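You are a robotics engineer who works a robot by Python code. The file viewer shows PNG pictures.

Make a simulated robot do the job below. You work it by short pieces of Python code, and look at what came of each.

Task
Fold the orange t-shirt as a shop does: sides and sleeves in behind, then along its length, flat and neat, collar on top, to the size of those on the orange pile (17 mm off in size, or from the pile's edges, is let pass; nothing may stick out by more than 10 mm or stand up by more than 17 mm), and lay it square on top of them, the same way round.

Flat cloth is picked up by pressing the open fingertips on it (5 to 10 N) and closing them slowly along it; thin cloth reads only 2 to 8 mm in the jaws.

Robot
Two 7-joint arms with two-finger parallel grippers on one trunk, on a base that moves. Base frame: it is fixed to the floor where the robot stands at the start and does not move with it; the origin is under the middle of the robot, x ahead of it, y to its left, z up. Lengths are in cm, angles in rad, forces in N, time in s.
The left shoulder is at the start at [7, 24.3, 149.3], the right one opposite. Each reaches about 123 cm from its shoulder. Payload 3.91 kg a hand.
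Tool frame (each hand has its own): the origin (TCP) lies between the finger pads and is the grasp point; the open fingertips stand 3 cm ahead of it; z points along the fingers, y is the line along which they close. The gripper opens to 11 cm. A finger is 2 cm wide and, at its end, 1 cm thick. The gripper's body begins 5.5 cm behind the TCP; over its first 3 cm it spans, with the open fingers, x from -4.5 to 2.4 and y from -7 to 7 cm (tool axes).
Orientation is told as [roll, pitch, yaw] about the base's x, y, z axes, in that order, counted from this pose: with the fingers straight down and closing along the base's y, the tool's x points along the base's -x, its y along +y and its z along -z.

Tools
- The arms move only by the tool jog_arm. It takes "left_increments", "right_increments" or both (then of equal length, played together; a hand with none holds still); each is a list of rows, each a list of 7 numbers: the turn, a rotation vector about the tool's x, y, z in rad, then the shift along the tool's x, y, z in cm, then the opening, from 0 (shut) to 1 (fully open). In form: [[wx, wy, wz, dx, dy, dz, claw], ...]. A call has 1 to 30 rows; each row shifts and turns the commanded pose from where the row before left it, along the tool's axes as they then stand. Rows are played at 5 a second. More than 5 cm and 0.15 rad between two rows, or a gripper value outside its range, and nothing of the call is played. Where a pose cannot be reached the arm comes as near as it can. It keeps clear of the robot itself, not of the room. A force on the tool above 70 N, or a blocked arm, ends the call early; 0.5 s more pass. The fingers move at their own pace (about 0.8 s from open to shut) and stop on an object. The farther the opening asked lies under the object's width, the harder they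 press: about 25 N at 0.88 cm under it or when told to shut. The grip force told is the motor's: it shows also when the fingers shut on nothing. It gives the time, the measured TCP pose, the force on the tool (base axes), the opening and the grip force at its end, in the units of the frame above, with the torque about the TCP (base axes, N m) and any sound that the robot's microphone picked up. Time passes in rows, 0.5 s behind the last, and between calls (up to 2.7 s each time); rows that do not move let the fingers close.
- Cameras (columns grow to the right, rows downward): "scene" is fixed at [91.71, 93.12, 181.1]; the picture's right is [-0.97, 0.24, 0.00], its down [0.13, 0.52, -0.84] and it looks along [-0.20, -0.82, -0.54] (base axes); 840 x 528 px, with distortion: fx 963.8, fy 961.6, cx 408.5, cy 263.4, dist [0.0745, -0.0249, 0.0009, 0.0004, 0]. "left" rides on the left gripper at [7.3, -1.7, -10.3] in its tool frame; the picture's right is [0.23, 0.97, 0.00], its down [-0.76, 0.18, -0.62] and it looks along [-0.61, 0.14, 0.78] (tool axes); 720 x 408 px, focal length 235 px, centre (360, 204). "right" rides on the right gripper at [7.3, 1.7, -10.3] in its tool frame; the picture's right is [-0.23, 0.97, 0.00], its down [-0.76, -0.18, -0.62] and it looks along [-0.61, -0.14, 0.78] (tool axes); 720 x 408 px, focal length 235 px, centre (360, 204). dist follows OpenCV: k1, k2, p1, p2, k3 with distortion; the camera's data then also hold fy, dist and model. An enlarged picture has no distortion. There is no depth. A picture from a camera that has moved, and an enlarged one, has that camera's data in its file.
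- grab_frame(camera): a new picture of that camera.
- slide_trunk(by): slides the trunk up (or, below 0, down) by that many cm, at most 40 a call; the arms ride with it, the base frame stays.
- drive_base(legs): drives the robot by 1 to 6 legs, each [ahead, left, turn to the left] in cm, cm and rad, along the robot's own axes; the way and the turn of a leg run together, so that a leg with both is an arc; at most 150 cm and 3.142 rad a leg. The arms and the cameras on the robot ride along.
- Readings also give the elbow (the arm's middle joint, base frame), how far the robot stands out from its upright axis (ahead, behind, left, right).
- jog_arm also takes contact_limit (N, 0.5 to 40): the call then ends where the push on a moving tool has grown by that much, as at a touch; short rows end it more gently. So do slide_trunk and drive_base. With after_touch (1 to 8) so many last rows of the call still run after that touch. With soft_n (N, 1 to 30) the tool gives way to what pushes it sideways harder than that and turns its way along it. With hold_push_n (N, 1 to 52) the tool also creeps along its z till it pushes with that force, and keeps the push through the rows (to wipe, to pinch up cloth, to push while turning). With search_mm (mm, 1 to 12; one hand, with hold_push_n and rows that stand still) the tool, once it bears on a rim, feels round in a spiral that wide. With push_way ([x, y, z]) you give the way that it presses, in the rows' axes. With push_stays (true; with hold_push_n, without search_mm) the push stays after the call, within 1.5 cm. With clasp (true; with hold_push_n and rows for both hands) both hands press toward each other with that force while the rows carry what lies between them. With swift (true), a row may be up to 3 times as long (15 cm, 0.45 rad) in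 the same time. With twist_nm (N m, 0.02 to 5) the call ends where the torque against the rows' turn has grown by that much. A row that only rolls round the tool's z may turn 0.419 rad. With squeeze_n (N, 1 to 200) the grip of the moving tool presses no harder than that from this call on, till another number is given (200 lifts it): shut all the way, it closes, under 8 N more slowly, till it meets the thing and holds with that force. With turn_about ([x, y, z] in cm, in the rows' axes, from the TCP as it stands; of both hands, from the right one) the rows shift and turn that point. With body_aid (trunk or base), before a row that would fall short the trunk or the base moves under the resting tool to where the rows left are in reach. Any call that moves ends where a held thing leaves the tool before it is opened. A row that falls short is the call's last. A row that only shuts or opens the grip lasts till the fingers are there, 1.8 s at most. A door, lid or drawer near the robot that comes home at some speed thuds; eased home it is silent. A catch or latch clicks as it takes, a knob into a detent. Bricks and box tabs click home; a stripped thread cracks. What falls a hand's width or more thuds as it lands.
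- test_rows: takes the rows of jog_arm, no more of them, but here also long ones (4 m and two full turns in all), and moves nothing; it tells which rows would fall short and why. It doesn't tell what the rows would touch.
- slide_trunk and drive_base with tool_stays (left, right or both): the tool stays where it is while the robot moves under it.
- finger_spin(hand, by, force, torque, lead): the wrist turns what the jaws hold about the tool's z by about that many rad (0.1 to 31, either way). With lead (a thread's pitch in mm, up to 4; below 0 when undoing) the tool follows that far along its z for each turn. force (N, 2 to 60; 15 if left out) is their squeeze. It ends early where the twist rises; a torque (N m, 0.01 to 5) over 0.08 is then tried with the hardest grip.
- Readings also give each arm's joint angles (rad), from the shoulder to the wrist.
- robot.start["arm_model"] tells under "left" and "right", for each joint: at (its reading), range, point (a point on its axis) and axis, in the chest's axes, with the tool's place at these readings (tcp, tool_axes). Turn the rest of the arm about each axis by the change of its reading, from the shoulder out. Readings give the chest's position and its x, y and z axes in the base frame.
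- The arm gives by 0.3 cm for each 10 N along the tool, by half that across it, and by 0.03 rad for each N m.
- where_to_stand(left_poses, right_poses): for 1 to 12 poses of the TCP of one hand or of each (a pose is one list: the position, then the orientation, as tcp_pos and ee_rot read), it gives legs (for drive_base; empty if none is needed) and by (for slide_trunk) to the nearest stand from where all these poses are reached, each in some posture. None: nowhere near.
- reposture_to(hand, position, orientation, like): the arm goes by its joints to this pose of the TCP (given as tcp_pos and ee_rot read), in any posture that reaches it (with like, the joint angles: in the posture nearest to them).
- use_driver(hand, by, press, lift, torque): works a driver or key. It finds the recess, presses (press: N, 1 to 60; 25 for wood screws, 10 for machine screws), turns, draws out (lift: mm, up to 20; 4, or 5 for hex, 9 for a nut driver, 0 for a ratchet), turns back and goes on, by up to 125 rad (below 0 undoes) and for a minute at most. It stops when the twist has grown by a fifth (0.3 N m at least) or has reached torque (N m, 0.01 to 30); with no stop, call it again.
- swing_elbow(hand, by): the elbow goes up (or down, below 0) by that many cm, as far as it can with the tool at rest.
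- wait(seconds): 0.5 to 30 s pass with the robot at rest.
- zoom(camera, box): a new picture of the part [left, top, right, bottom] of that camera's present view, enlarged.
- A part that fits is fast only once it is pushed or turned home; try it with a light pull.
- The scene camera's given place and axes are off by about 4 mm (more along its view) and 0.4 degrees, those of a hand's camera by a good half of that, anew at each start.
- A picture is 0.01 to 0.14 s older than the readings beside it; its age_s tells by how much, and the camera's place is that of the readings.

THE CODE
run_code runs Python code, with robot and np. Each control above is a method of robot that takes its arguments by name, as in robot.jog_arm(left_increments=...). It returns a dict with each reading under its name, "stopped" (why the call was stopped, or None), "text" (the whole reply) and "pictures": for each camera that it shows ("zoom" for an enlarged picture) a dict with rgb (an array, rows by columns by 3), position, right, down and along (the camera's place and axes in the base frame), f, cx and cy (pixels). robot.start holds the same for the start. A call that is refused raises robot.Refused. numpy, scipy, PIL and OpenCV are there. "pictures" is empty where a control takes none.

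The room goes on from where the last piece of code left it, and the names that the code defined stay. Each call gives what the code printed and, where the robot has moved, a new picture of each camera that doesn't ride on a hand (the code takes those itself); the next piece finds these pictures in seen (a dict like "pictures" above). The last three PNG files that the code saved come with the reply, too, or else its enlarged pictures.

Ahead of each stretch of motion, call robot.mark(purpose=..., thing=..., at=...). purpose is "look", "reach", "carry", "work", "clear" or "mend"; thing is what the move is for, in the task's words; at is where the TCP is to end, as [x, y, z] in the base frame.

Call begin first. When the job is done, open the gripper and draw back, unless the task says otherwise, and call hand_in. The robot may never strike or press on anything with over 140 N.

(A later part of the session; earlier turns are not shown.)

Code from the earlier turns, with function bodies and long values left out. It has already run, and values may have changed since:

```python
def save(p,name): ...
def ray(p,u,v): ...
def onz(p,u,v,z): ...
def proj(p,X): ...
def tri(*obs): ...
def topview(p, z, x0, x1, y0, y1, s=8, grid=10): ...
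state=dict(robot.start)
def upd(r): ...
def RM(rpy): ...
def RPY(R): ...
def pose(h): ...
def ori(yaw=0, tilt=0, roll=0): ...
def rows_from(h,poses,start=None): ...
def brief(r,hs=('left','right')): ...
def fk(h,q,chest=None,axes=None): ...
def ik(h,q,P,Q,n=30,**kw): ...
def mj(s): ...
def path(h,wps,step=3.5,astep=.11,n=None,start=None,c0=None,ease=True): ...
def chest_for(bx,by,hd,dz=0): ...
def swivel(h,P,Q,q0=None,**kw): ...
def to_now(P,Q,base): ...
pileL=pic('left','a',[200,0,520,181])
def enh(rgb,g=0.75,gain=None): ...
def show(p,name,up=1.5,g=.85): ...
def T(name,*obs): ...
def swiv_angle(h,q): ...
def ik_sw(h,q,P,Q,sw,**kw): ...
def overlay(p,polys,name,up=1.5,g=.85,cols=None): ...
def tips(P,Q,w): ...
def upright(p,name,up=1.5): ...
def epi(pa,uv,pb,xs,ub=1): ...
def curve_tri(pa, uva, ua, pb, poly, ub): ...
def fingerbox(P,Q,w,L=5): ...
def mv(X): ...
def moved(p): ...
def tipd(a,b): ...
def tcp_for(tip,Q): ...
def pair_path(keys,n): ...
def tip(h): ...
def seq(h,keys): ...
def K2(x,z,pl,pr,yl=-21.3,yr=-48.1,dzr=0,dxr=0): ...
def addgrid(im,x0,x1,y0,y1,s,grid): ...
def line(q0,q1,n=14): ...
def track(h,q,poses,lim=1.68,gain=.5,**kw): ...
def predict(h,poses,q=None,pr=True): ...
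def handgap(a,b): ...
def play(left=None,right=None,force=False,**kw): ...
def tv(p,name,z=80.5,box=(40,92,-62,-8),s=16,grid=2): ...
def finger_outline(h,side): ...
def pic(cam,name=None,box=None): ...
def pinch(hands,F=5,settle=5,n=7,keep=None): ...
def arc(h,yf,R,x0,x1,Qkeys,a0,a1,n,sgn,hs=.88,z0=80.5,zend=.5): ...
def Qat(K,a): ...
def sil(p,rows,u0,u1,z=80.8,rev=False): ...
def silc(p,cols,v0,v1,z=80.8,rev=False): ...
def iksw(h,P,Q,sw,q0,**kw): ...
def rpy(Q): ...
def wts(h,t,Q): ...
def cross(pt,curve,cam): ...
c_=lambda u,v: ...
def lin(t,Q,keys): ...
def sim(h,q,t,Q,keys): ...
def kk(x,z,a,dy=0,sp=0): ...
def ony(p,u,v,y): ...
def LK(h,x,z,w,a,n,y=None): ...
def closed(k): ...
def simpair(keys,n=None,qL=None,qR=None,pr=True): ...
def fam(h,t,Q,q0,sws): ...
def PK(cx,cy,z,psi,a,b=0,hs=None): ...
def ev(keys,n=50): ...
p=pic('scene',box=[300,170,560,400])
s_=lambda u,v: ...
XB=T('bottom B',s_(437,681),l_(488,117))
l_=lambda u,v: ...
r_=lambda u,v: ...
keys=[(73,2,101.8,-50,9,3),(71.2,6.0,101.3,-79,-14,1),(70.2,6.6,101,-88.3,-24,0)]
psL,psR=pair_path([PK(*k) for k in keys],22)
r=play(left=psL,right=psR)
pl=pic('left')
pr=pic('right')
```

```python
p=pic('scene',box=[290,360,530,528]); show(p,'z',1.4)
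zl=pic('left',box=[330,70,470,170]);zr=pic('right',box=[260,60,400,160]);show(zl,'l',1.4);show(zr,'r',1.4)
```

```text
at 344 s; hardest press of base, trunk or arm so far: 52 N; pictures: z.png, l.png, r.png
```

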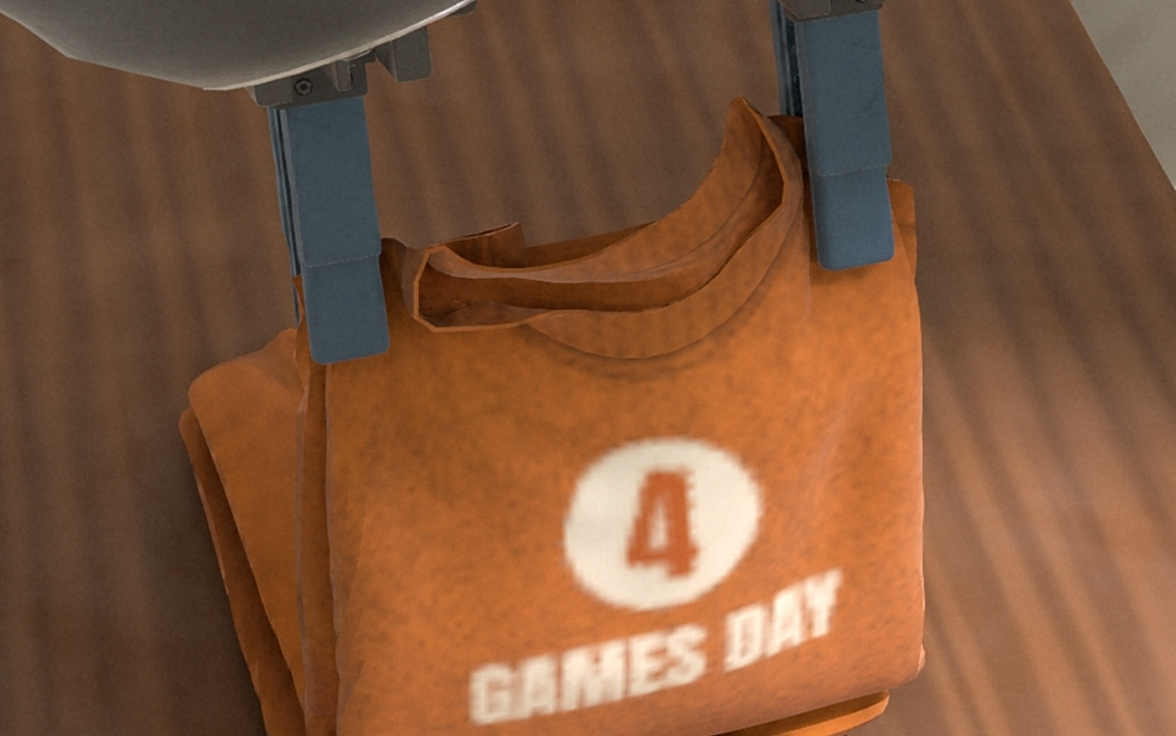

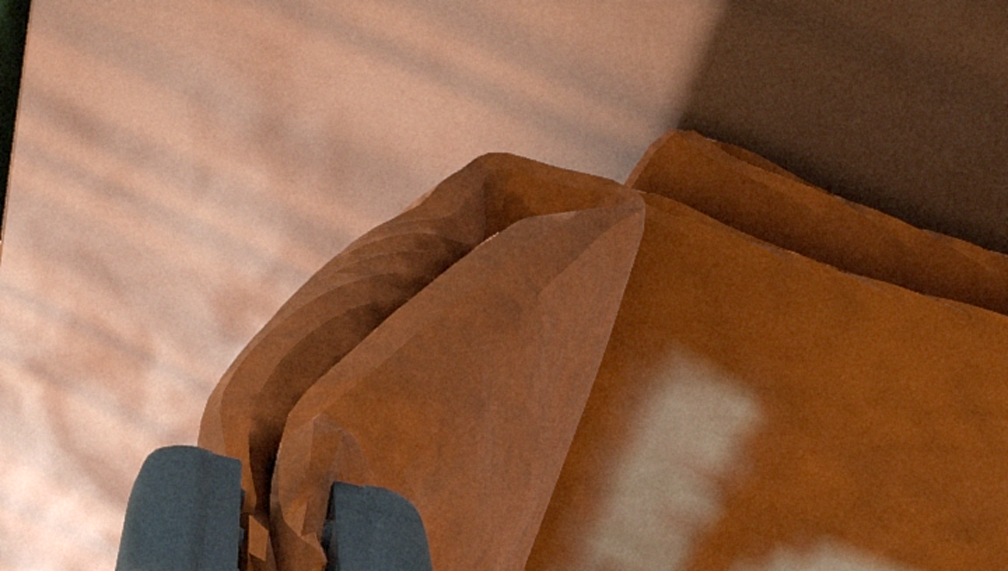

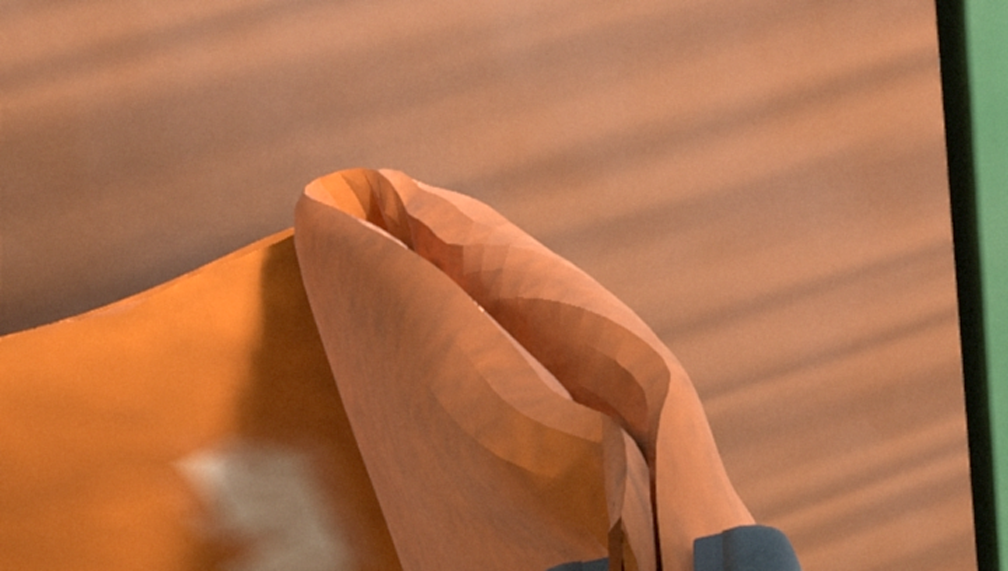

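```python
def onx(p,u,v,x):
    d=ray(p,u,v); d=d[1] if isinstance(d,tuple) else d; o=np.array(p['position']); return o+d*(x-o[0])/d[0]
T('bottom near',(p,920/1.4,672/1.4),(zr,390/1.4,170/1.4))
for uv in [(300,205),(340,170),(390,170)]: print('R',onz(zr,uv[0]/1.4,uv[1]/1.4,85.3).round(1),onx(zr,uv[0]/1.4,uv[1]/1.4,61.1).round(1))
for uv in [(490,153),(560,170),(643,198)]: print('L',onz(zl,uv[0]/1.4,uv[1]/1.4,85.3).round(1),onx(zl,uv[0]/1.4,uv[1]/1.4,79.2).round(1))
for uv in [(680,131),(628,183),(800,262),(1000,312),(1000,250)]: print('pile L',onz(zl,uv[0]/1.4,uv[1]/1.4,82.5).round(1),onz(zl,uv[0]/1.4,uv[1]/1.4,81).round(1))
for uv in [(293,228),(150,288),(0,336)]: print('pile R',onz(zr,uv[0]/1.4,uv[1]/1.4,82.5).round(1))
print(zl['position'],zr['position'])
```

```text
bottom near [60.5  7.8 84.9] [0.16 0.16]
R [60.7  5.8 85.3] [61.1  6.  83.2]
R [60.4  6.7 85.3] [61.1  7.4 80.7]
R [60.6  7.6 85.3] [61.1  8.1 82.4]
L [78.7  9.5 85.3] [79.2  9.  87.8]
L [78.8  8.1 85.3] [79.2  7.8 87. ]
L [78.9  6.4 85.3] [79.2  6.2 86.7]
pile L [79.8  6.5 82.5] [79.5  6.6 81. ]
pile L [78.5  7.1 82.5] [78.2  7.3 81. ]
pile L [78.3  3.1 82.5] [78.   3.1 81. ]
pile L [78.8 -0.9 82.5] [78.5 -1.1 81. ]
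pile L [79.8 -0.3 82.5] [79.6 -0.5 81. ]
pile R [61.6  5.8 82.5]
pile R [61.9  2.6 82.5]
pile R [61.9 -0.5 82.5]
[ 84.85   3.31 113.89] [ 55.74   2.41 113.72]
at 344 s; hardest press of base, trunk or arm so far: 52 N; pictures: none, as the robot has not moved
```

```python
print(pileL['position'])
for nm,uv in [('fold far?',(880,235)),('fold mid',(790,400)),('fold near?',(640,634)),('side',(250,500)),('side',(440,565)),('side2',(520,5)),('side2',(700,130)),('collar',(152,345)),('collar',(200,18))]:
    print(nm,onz(pileL,uv[0]/1.6,uv[1]/1.6,82.6).round(1),onz(pileL,uv[0]/1.6,uv[1]/1.6,83.1).round(1))
s0=dict(robot.start['pictures']['scene']);s0['cx']+=.0015*s0['f'];s0['cy']+=.0028*s0['f']
print([k for k in s0])
for uv in [(887,695),(800,715),(880,720)]: print('scene pile corner',onz(p,uv[0]/1.4,uv[1]/1.4,82.4).round(1),onz(p,uv[0]/1.4,uv[1]/1.4,81.2).round(1))
tv(pileL,'t',z=82.7,box=(56,86,-18,14),s=26)
```

```text
[ 61.72  -3.88 115.48]
fold far? [61.3  7.4 82.6] [61.3  7.3 83.1]
fold mid [67.1  7.9 82.6] [67.   7.8 83.1]
fold near? [78.7  8.  82.6] [78.4  7.8 83.1]
side [80.3 -9.3 82.6] [80.  -9.2 83.1]
side [79.6 -1.4 82.6] [79.3 -1.4 83.1]
side2 [61.4 -5.9 82.6] [61.4 -5.8 83.1]
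side2 [61.6  0.5 82.6] [61.6  0.4 83.1]
collar [ 76.  -13.9  82.6] [ 75.8 -13.8  83.1]
collar [ 66.  -14.2  82.6] [ 65.9 -14.1  83.1]
['position', 'right', 'down', 'along', 'f', 'cx', 'cy', 'fy', 'dist', 'model', 'age_s', 'rgb']
scene pile corner [60.9  6.3 82.4] [60.5  5.3 81.2]
scene pile corner [63.7  6.5 82.4] [63.3  5.4 81.2]
scene pile corner [61.4  7.2 82.4] [61.   6.2 81.2]
at 344 s; hardest press of base, trunk or arm so far: 52 N; pictures: t.png
```

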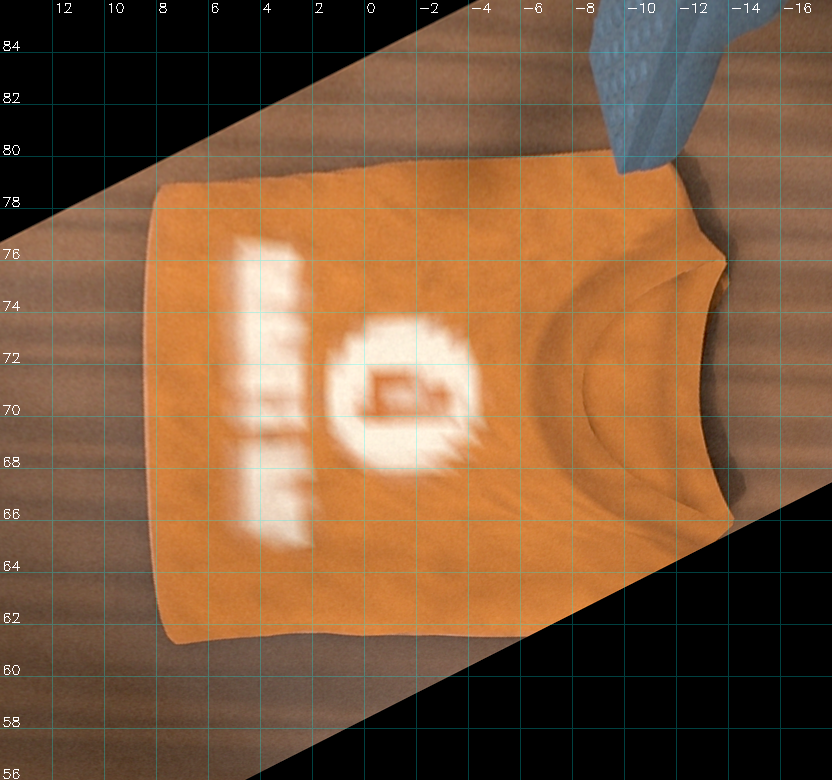

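```python
keys=[(70.65,8.2,100.2,-88.3,-28),(70.65,8.2,98.6,-88.3,-30),(70.75,3.2,97.9,-88.3,-37),(70.9,-1.6,95.3,-88.3,-44),(71.0,-5.0,91.2,-88.3,-49)]
psL,psR=pair_path([PK(*k) for k in keys[:2]],7)
a1,a2=psL+[psL[-1]],psR+[psR[-1]]
K=[PK(*k) for k in keys[1:]]
b1=lin(K[0][0],K[0][1],[(k[0],k[1],5) for k in K[1:]]);b2=lin(K[0][2],K[0][3],[(k[2],k[3],5) for k in K[1:]])
r=play(left=a1+b1,right=a2+b2)
print(tip('left'),tip('right'),swiv_angle('right',state['right_joint angles']))
p=pic('scene',box=[290,360,530,528]); show(p,'z',1.4)
pl=pic('left');pr=pic('right');show(pl,'l');show(pr,'r')
```

```text
left OK elbow ymin 17 xmax 86 zmin 137 end [ 85.  17. 137.] wrist ymin -21 hand ymin -19.7 body zmin 91.5 q6 -1.74 q [ 1.38  0.43 -2.18  1.6   1.53 -1.74 -1.34]
right OK elbow ymin -42 xmax 31 zmin 101 end [ 19. -42. 101.] wrist ymin -22 hand ymin -20.1 body zmin 91.5 q6 -1.67 q [ 0.35  0.34 -0.92  1.8   1.27 -1.36  0.4 ]
t 349.8 stopped: None
  left p [78.14, -7.09, 93.17] rot [-0.853, 0.002, -3.114] F [0.2, 0.2, -0.5] w 0.84 gf 7.6 elb [84.7, 17.3, 137.7] q [1.381, 0.447, -2.176, 1.635, 1.522, -1.735, -1.325]
  right p [64.05, -7.47, 93.16] rot [0.859, 0.0, 0.031] F [-0.2, 0.8, 0.1] w 0.72 gf 23.1 elb [18.3, -42.1, 101.0] q [0.344, 0.337, -0.927, 1.812, 1.255, -1.365, 0.41]
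  base [13.9, 5.18, -0.508] chest [15.33, 4.66, 149.19] out [76.0, 27.0, 55.0, 48.0]
[78.08159969 -4.8309804  91.19682493] [63.97959263 -5.19952216 91.20041505] -35.79578430138852
at 350 s; hardest press of base, trunk or arm so far: 52 N; pictures: scene, z.png, l.png, r.png
```

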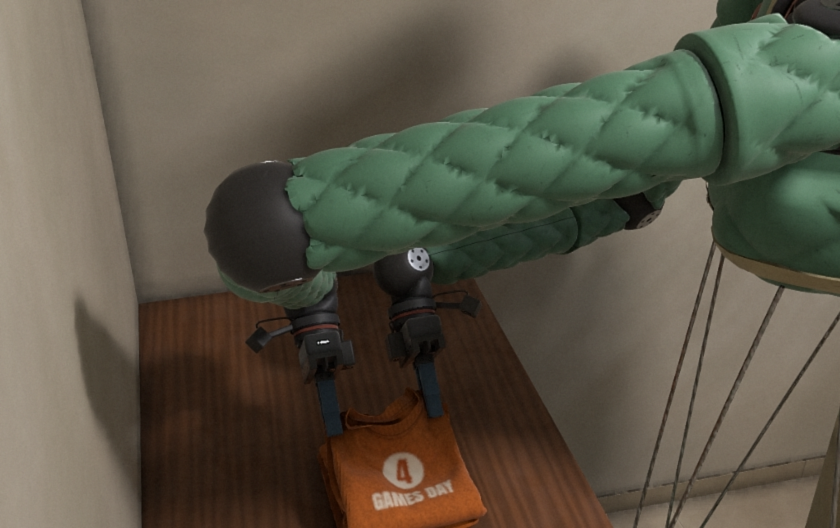

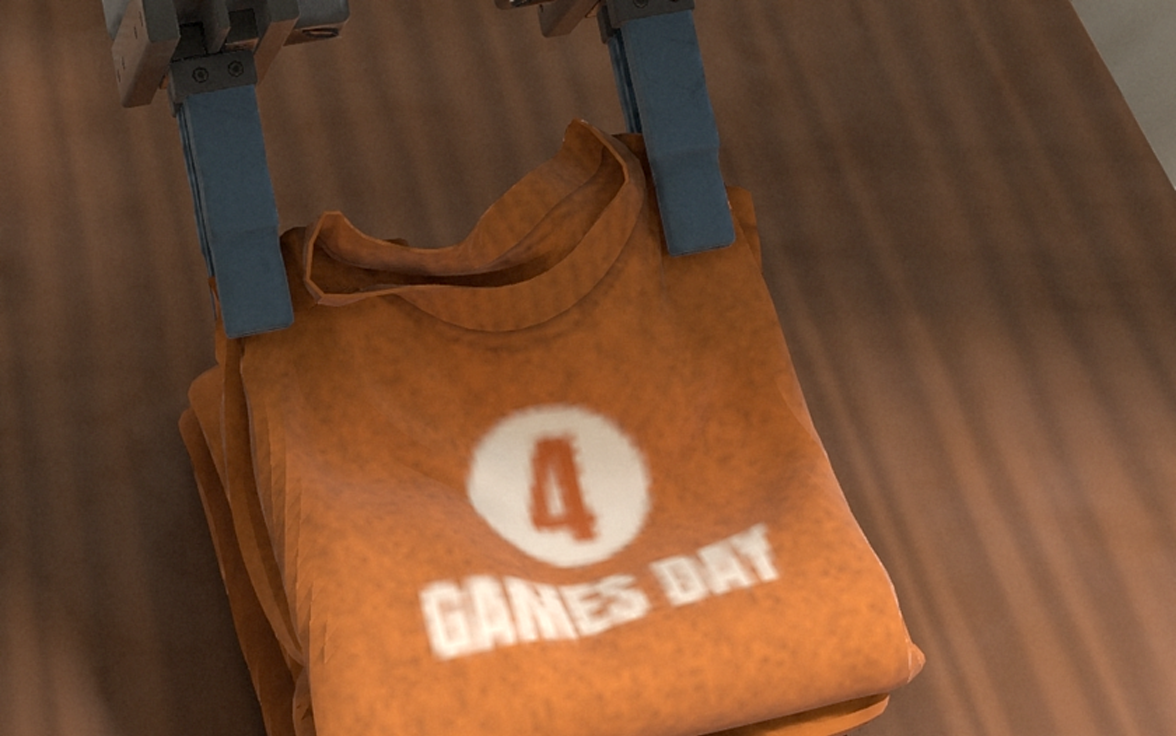

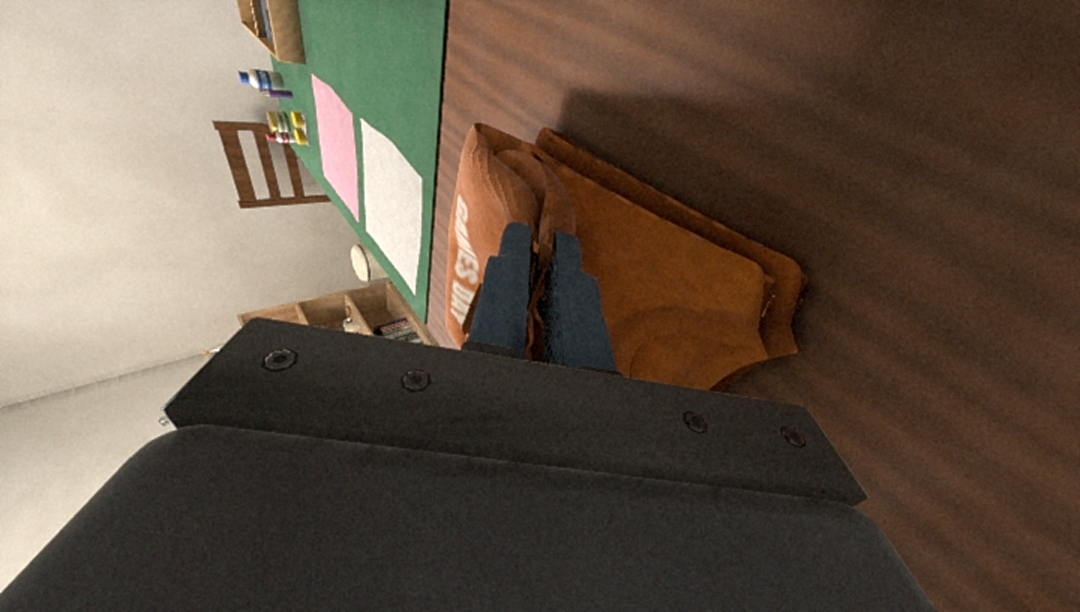

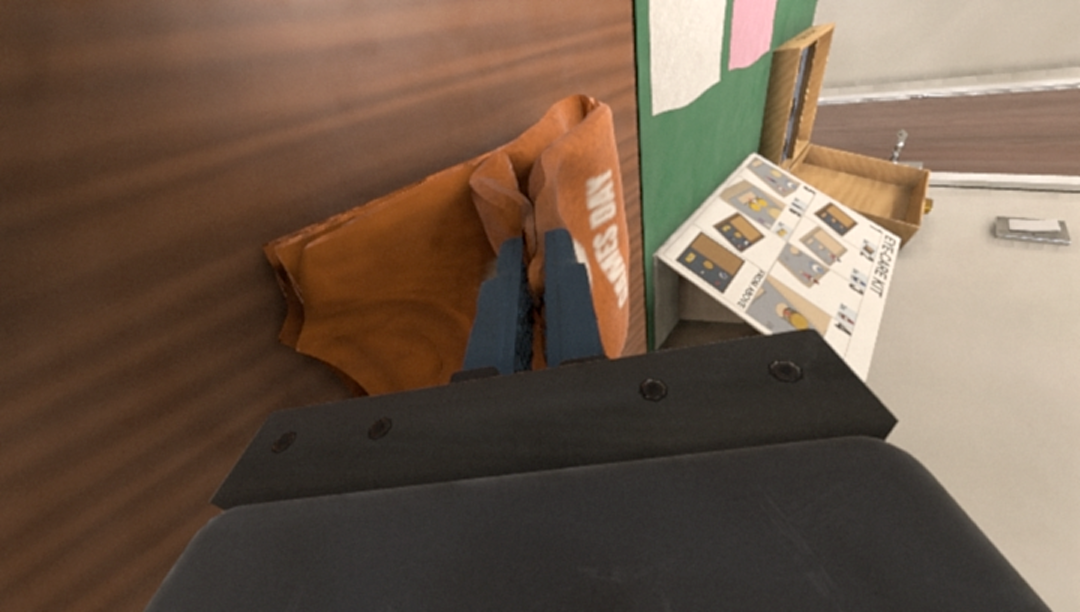

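```python
zl=pic('left',box=[290,60,430,170]);zr=pic('right',box=[290,45,430,160]);show(zl,'l',1.4);show(zr,'r',1.4)
z3=pic('scene',box=[320,450,500,528]); show(z3,'z',1.4)
T('near fold corner',(p,924/1.4,658/1.4),(pr,583/1.5,95/1.5))
for uv in [(924,658),(905,685),(800,708),(690,733)]: print(onz(p,uv[0]/1.4,uv[1]/1.4,84.3).round(1))
```

```text
near fold corner [60.3  7.4 85. ] [0.16 0.16]
[59.9  6.8 84.3]
[60.8  7.7 84.3]
[64.1  7.9 84.3]
[67.6  8.  84.3]
at 350 s; hardest press of base, trunk or arm so far: 52 N; pictures: l.png, r.png, z.png
```

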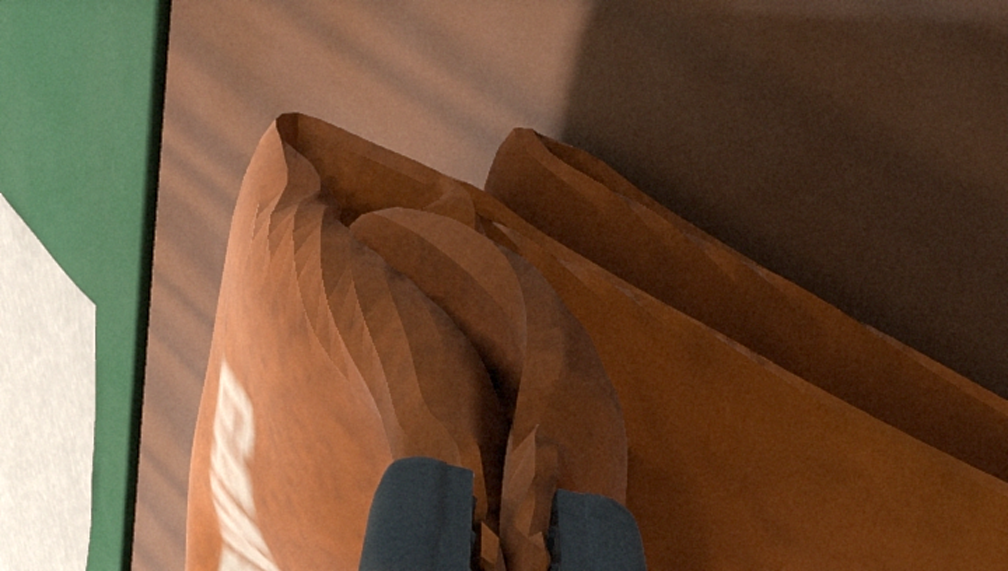

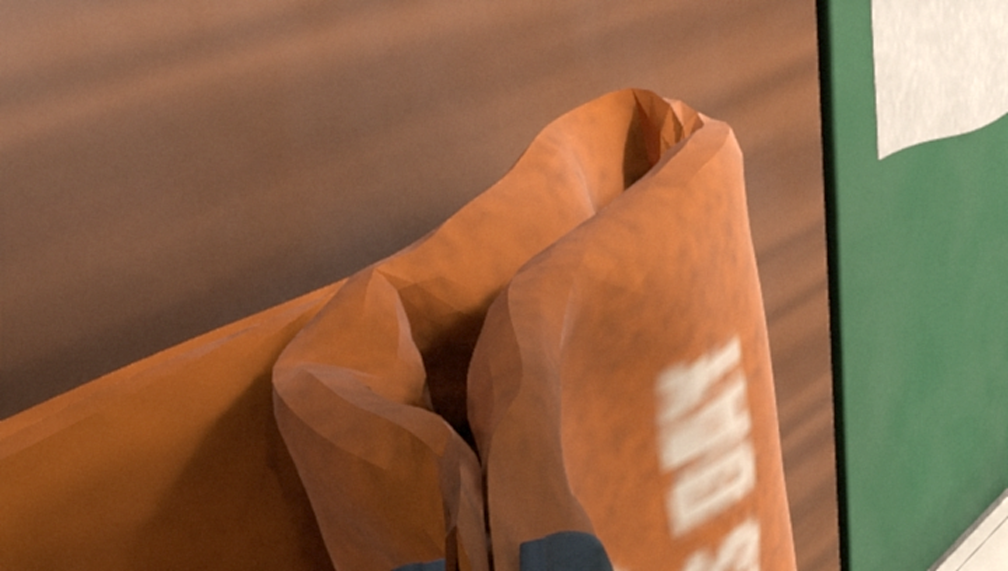

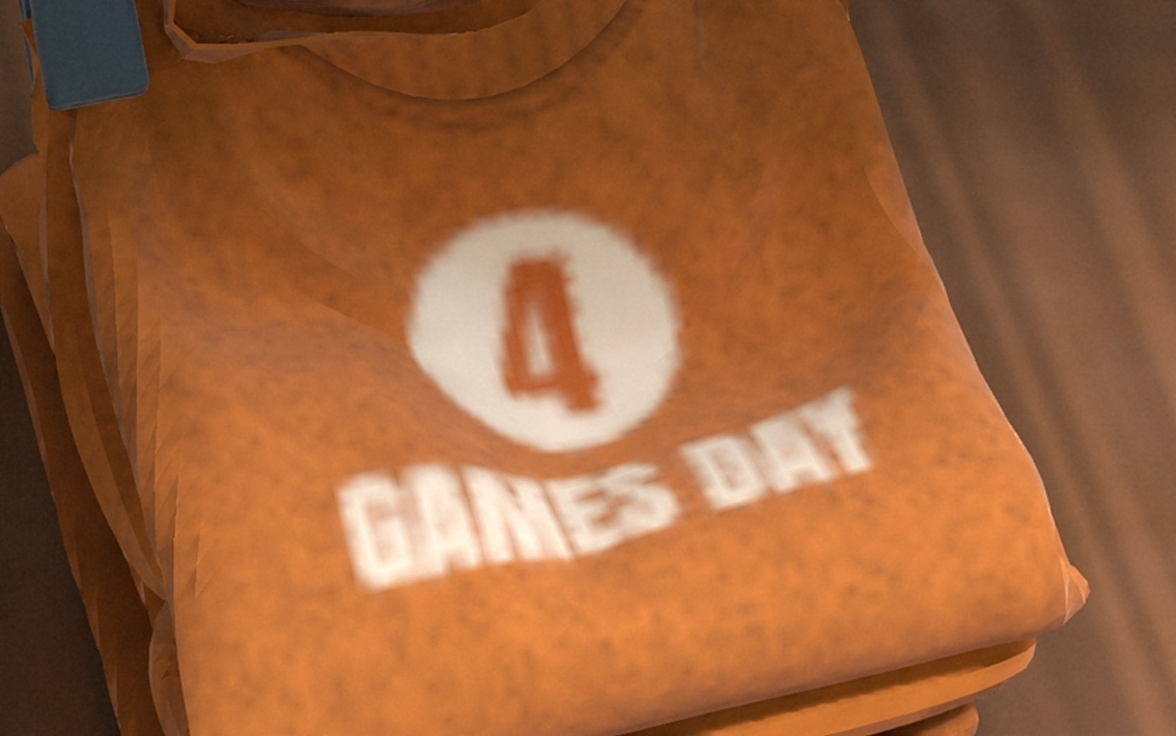

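```python
for uv in [(290,115),(480,190)]: print(onz(zl,uv[0]/1.4,uv[1]/1.4,85.5).round(1),onz(zl,uv[0]/1.4,uv[1]/1.4,83.2).round(1),ony(zl,uv[0]/1.4,uv[1]/1.4,8.2).round(1))
keys=[(71.0,-7.1,87.6,-88.3,-52),(71.0,-8.0,84.8,-88.3,-54)]
psL,psR=pair_path([PK(*k) for k in keys],10)
r=play(left=psL,right=psR)
print(tip('left'),tip('right'))
p=pic('scene',box=[290,380,510,528]); show(p,'z',1.4)
zl=pic('left',box=[260,60,560,260]);zr=pic('right',box=[160,40,460,240]);show(zl,'l',1.5);show(zr,'r',1.5)
```

```text
[78.9  8.9 85.5] [77.9 12.2 83.2] [79.1  8.2 86. ]
[79.6  3.1 85.5] [78.7  5.5 83.2] [77.7  8.2 80.6]
left OK elbow ymin 11 xmax 85 zmin 132 end [ 82.  11. 132.] wrist ymin -26 hand ymin -23.0 body zmin 84.1 q6 -1.76 q [ 1.28  0.31 -2.2   1.39  1.54 -1.76 -1.4 ]
right OK elbow ymin -42 xmax 19 zmin 101 end [ 17. -42. 101.] wrist ymin -26 hand ymin -23.5 body zmin 84.1 q6 -1.36 q [ 0.31  0.35 -0.89  1.65  1.37 -1.32  0.2 ]
t 352.8 stopped: None
  left p [78.26, -10.3, 86.75] rot [-0.951, 0.007, -3.108] F [0.1, -1.8, 7.4] w 0.89 gf 8.0 elb [82.2, 11.2, 132.4] q [1.286, 0.316, -2.199, 1.415, 1.541, -1.768, -1.377]
  right p [63.85, -10.68, 86.68] rot [0.944, 0.003, 0.031] F [-0.4, 0.9, 5.7] w 0.74 gf 23.4 elb [16.4, -41.7, 100.4] q [0.304, 0.347, -0.892, 1.672, 1.36, -1.321, 0.216]
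  base [13.9, 5.18, -0.508] chest [15.16, 4.58, 149.13] out [78.0, 27.0, 48.0, 49.0]
[78.19017377 -7.85897769 85.00743454] [63.76941393 -8.25159866 84.92034867]
at 354 s; hardest press of base, trunk or arm so far: 52 N; pictures: scene, z.png, l.png, r.png
```

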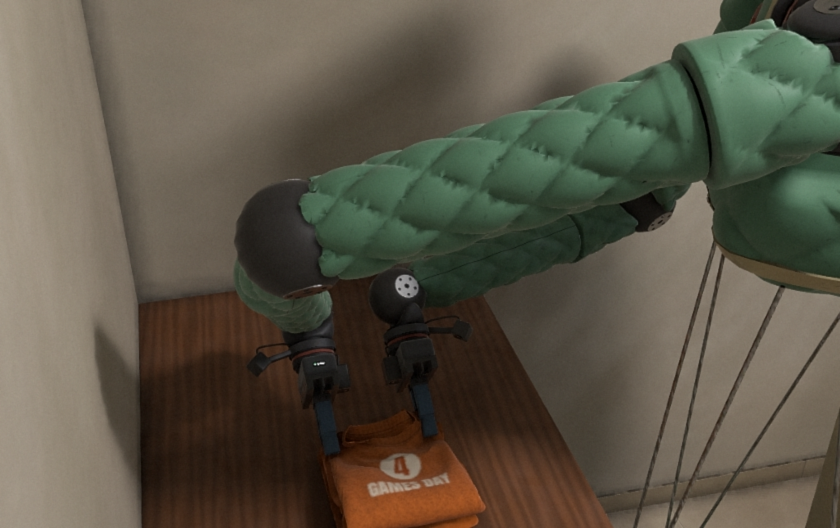

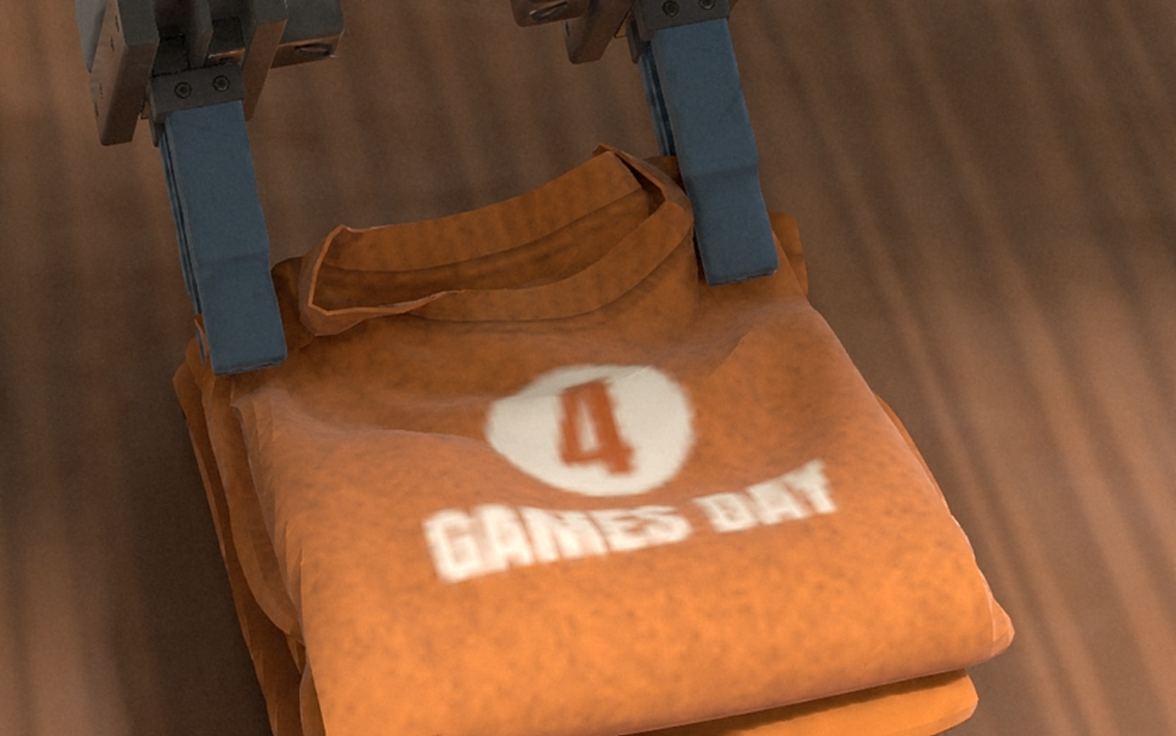

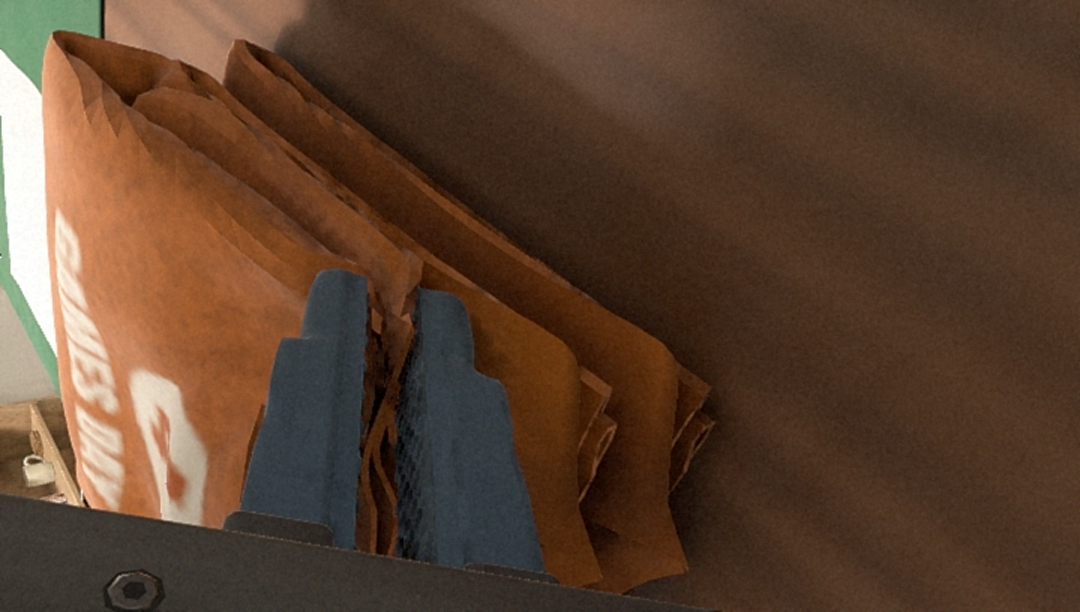

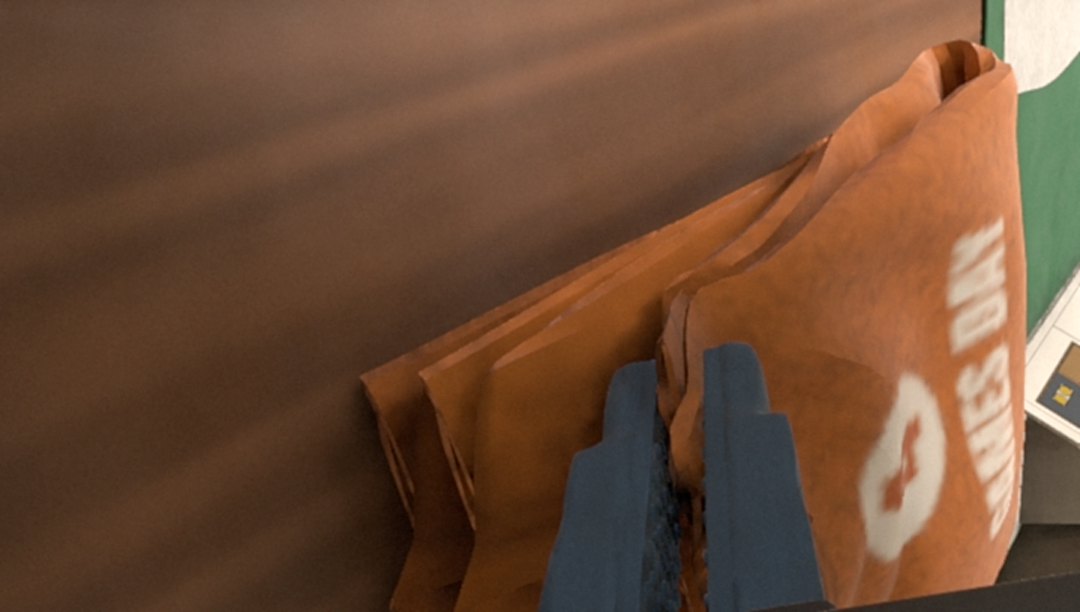

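```python
tl=tip('left');tr=tip('right')
psL=seq('left',[(tl+[0,-.1,.6],None,0,2),(tl+[.1,-1.2,.6],None,0,4)])
psR=seq('right',[(tr+[0,-.1,.6],None,0,2),(tr+[-.1,-.7,.6],None,0,4)])
r=play(left=psL,right=psR)
print(tip('left'),tip('right'))
p=pic('scene',box=[290,380,510,528]); show(p,'z',1.4)
zl=pic('left',box=[260,60,560,260]);zr=pic('right',box=[160,40,460,240]);show(zl,'l',1.5);show(zr,'r',1.5)
```

```text
left OK elbow ymin 10 xmax 82 zmin 132 end [ 82.  10. 132.] wrist ymin -27 hand ymin -24.3 body zmin 84.5 q6 -1.78 q [ 1.28  0.29 -2.19  1.37  1.55 -1.78 -1.4 ]
right OK elbow ymin -42 xmax 17 zmin 101 end [ 17. -42. 101.] wrist ymin -27 hand ymin -24.3 body zmin 84.5 q6 -1.33 q [ 0.31  0.36 -0.88  1.66  1.38 -1.33  0.21]
t 355.9 stopped: None
  left p [78.42, -11.33, 87.16] rot [-0.948, 0.005, -3.108] F [-0.8, 0.9, 0.9] w 0.86 gf 7.9 elb [82.1, 10.6, 132.5] q [1.288, 0.307, -2.189, 1.407, 1.545, -1.777, -1.381]
  right p [63.74, -11.38, 87.2] rot [0.939, 0.005, 0.033] F [-0.3, 1.5, 1.1] w 0.72 gf 23.5 elb [16.2, -42.3, 100.7] q [0.307, 0.36, -0.887, 1.684, 1.363, -1.33, 0.223]
  base [13.9, 5.18, -0.508] chest [15.26, 4.58, 149.12] out [79.0, 27.0, 48.0, 50.0]
[78.3469031  -8.89432936 85.41009561] [63.65127061 -8.96070663 85.42823628]
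at 357 s; hardest press of base, trunk or arm so far: 52 N; pictures: scene, z.png, l.png, r.png
```

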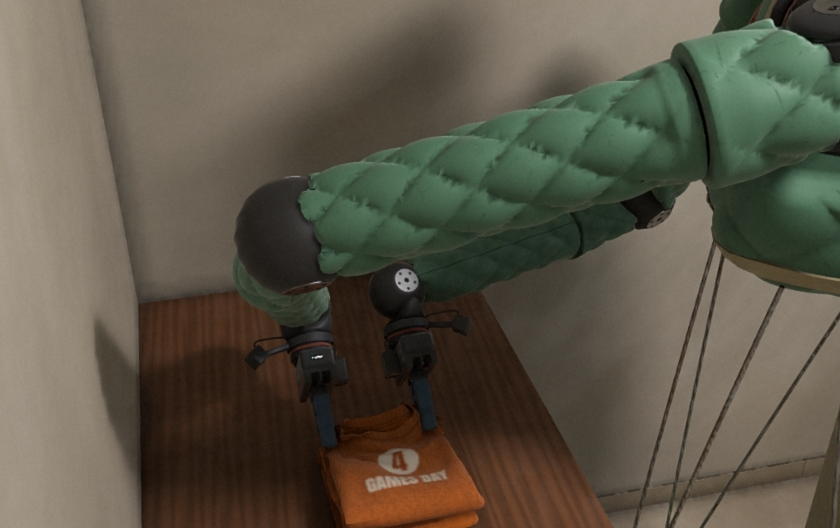

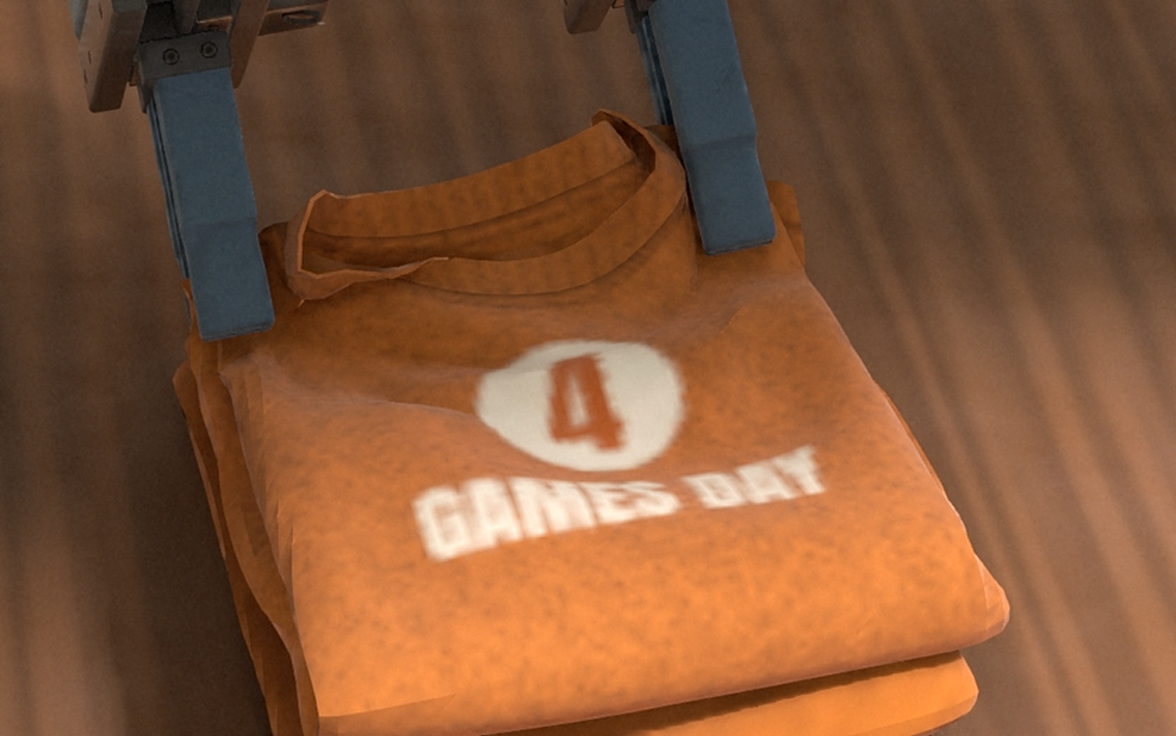

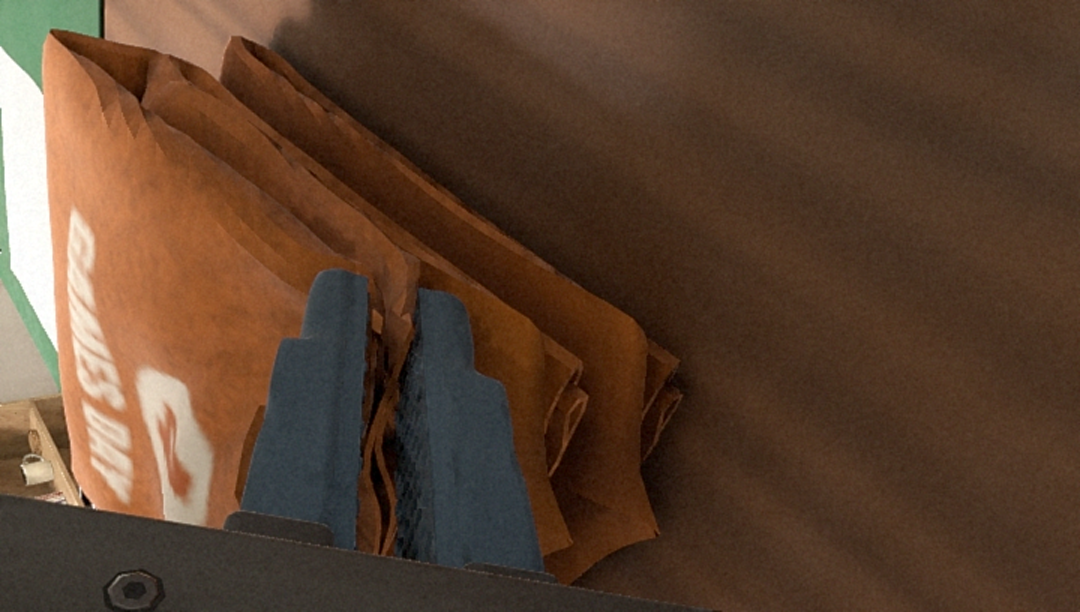

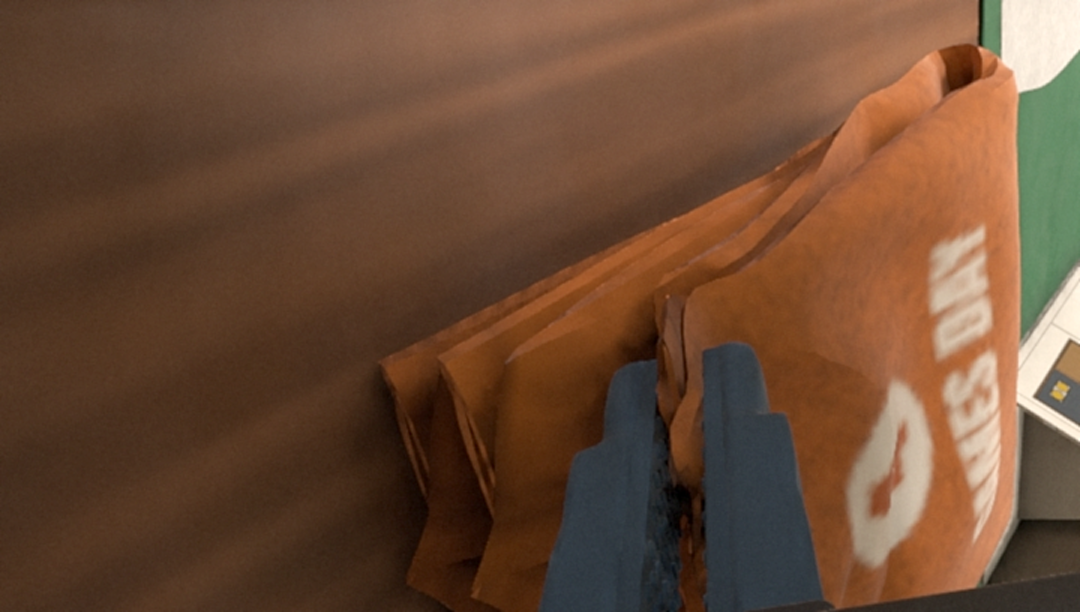

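```python
s_=lambda u,v:(p,u/1.4,v/1.4);l_=lambda u,v:(zl,u/1.5,v/1.5);r_=lambda u,v:(zr,u/1.5,v/1.5)
T('far fold top',s_(318,716),l_(50,31));T('near fold',s_(1009,610),r_(965,44));T('near fold top',s_(985,590),r_(1012,70))
T('logo',s_(590,402),r_(888,472));T('text Y',s_(816,450),r_(932,245));T('text G',s_(414,497),l_(78,212))
for uv in [(990,638),(960,650),(800,678),(640,705),(480,727)]: print(onz(p,uv[0]/1.4,uv[1]/1.4,84.6).round(1))
for uv in [(977,695),(950,720),(880,735)]: print('pile',onz(p,uv[0]/1.4,uv[1]/1.4,82.7).round(1))
```

```text
far fold top [79.   7.4 87.2] [0.02 0.02]
near fold [60.3  6.5 85.4] [0.14 0.14]
near fold top [61.2  6.8 86.7] [0.18 0.18]
logo [69.6 -2.8 86.6] [0.21 0.21]
text Y [64.1  0.6 86.6] [0.23 0.23]
text G [75.5  1.7 88.3] [0.3 0.3]
[60.7  6.6 84.6]
[61.6  6.8 84.6]
[66.   6.7 84.6]
[70.3  6.6 84.6]
[74.6  6.4 84.6]
pile [61.   6.8 82.7]
pile [62.   7.4 82.7]
pile [64.   7.5 82.7]
at 357 s; hardest press of base, trunk or arm so far: 52 N; pictures: none, as the robot has not moved
```

```python
def rel(h):
    t=tip(h);Q=pose(h)[1];u=Q[:,1]*np.sign(Q[2,1]);w0=state[h+'_grip_width']
    t1=t+u*(3.0-w0)/2+[0,0,-.1]
    return [(t+u*.35,None,1.5/11,1),(t1,None,3/11,4),(None,None,3/11,1),(t1+[0,-6.5,0],None,3/11,9)],t1+[0,-6.5,0]
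kL,eL=rel('left');kR,eR=rel('right')
psL=seq('left',kL+[(eL+[0,-2,4],ori(-178,0,-42),3/11,5)]);psR=seq('right',kR+[(eR+[0,-2,4],ori(2,0,42),3/11,5)])
robot.mark(purpose='clear',thing='folded orange t-shirt',at=[float(v) for v in psR[-1][0]])
r=play(left=psL,right=psR)
print(tip('left'),tip('right'))
p=pic('scene',box=[290,380,510,528]); show(p,'z',1.4)
pl=pic('left');pr=pic('right');show(pl,'l');show(pr,'r')
```

```text
left OK elbow ymin 5 xmax 83 zmin 132 end [ 83.   9. 136.] wrist ymin -33 hand ymin -31.2 body zmin 84.9 q6 -1.80 q [ 1.36  0.28 -2.12  1.43  1.57 -1.67 -1.38]
right RISK elbow ymin -48 xmax 17 zmin 101 end [ 17. -48. 104.] wrist ymin -33 hand ymin -31.1 body zmin 85.1 q6 -1.42 q [ 0.4   0.46 -0.88  1.79  1.28 -1.42  0.34]
NOT PLAYED
[78.3469031  -8.89432936 85.41009561] [63.65127061 -8.96070663 85.42823628]
at 358 s; hardest press of base, trunk or arm so far: 52 N; pictures: z.png, l.png, r.png
```

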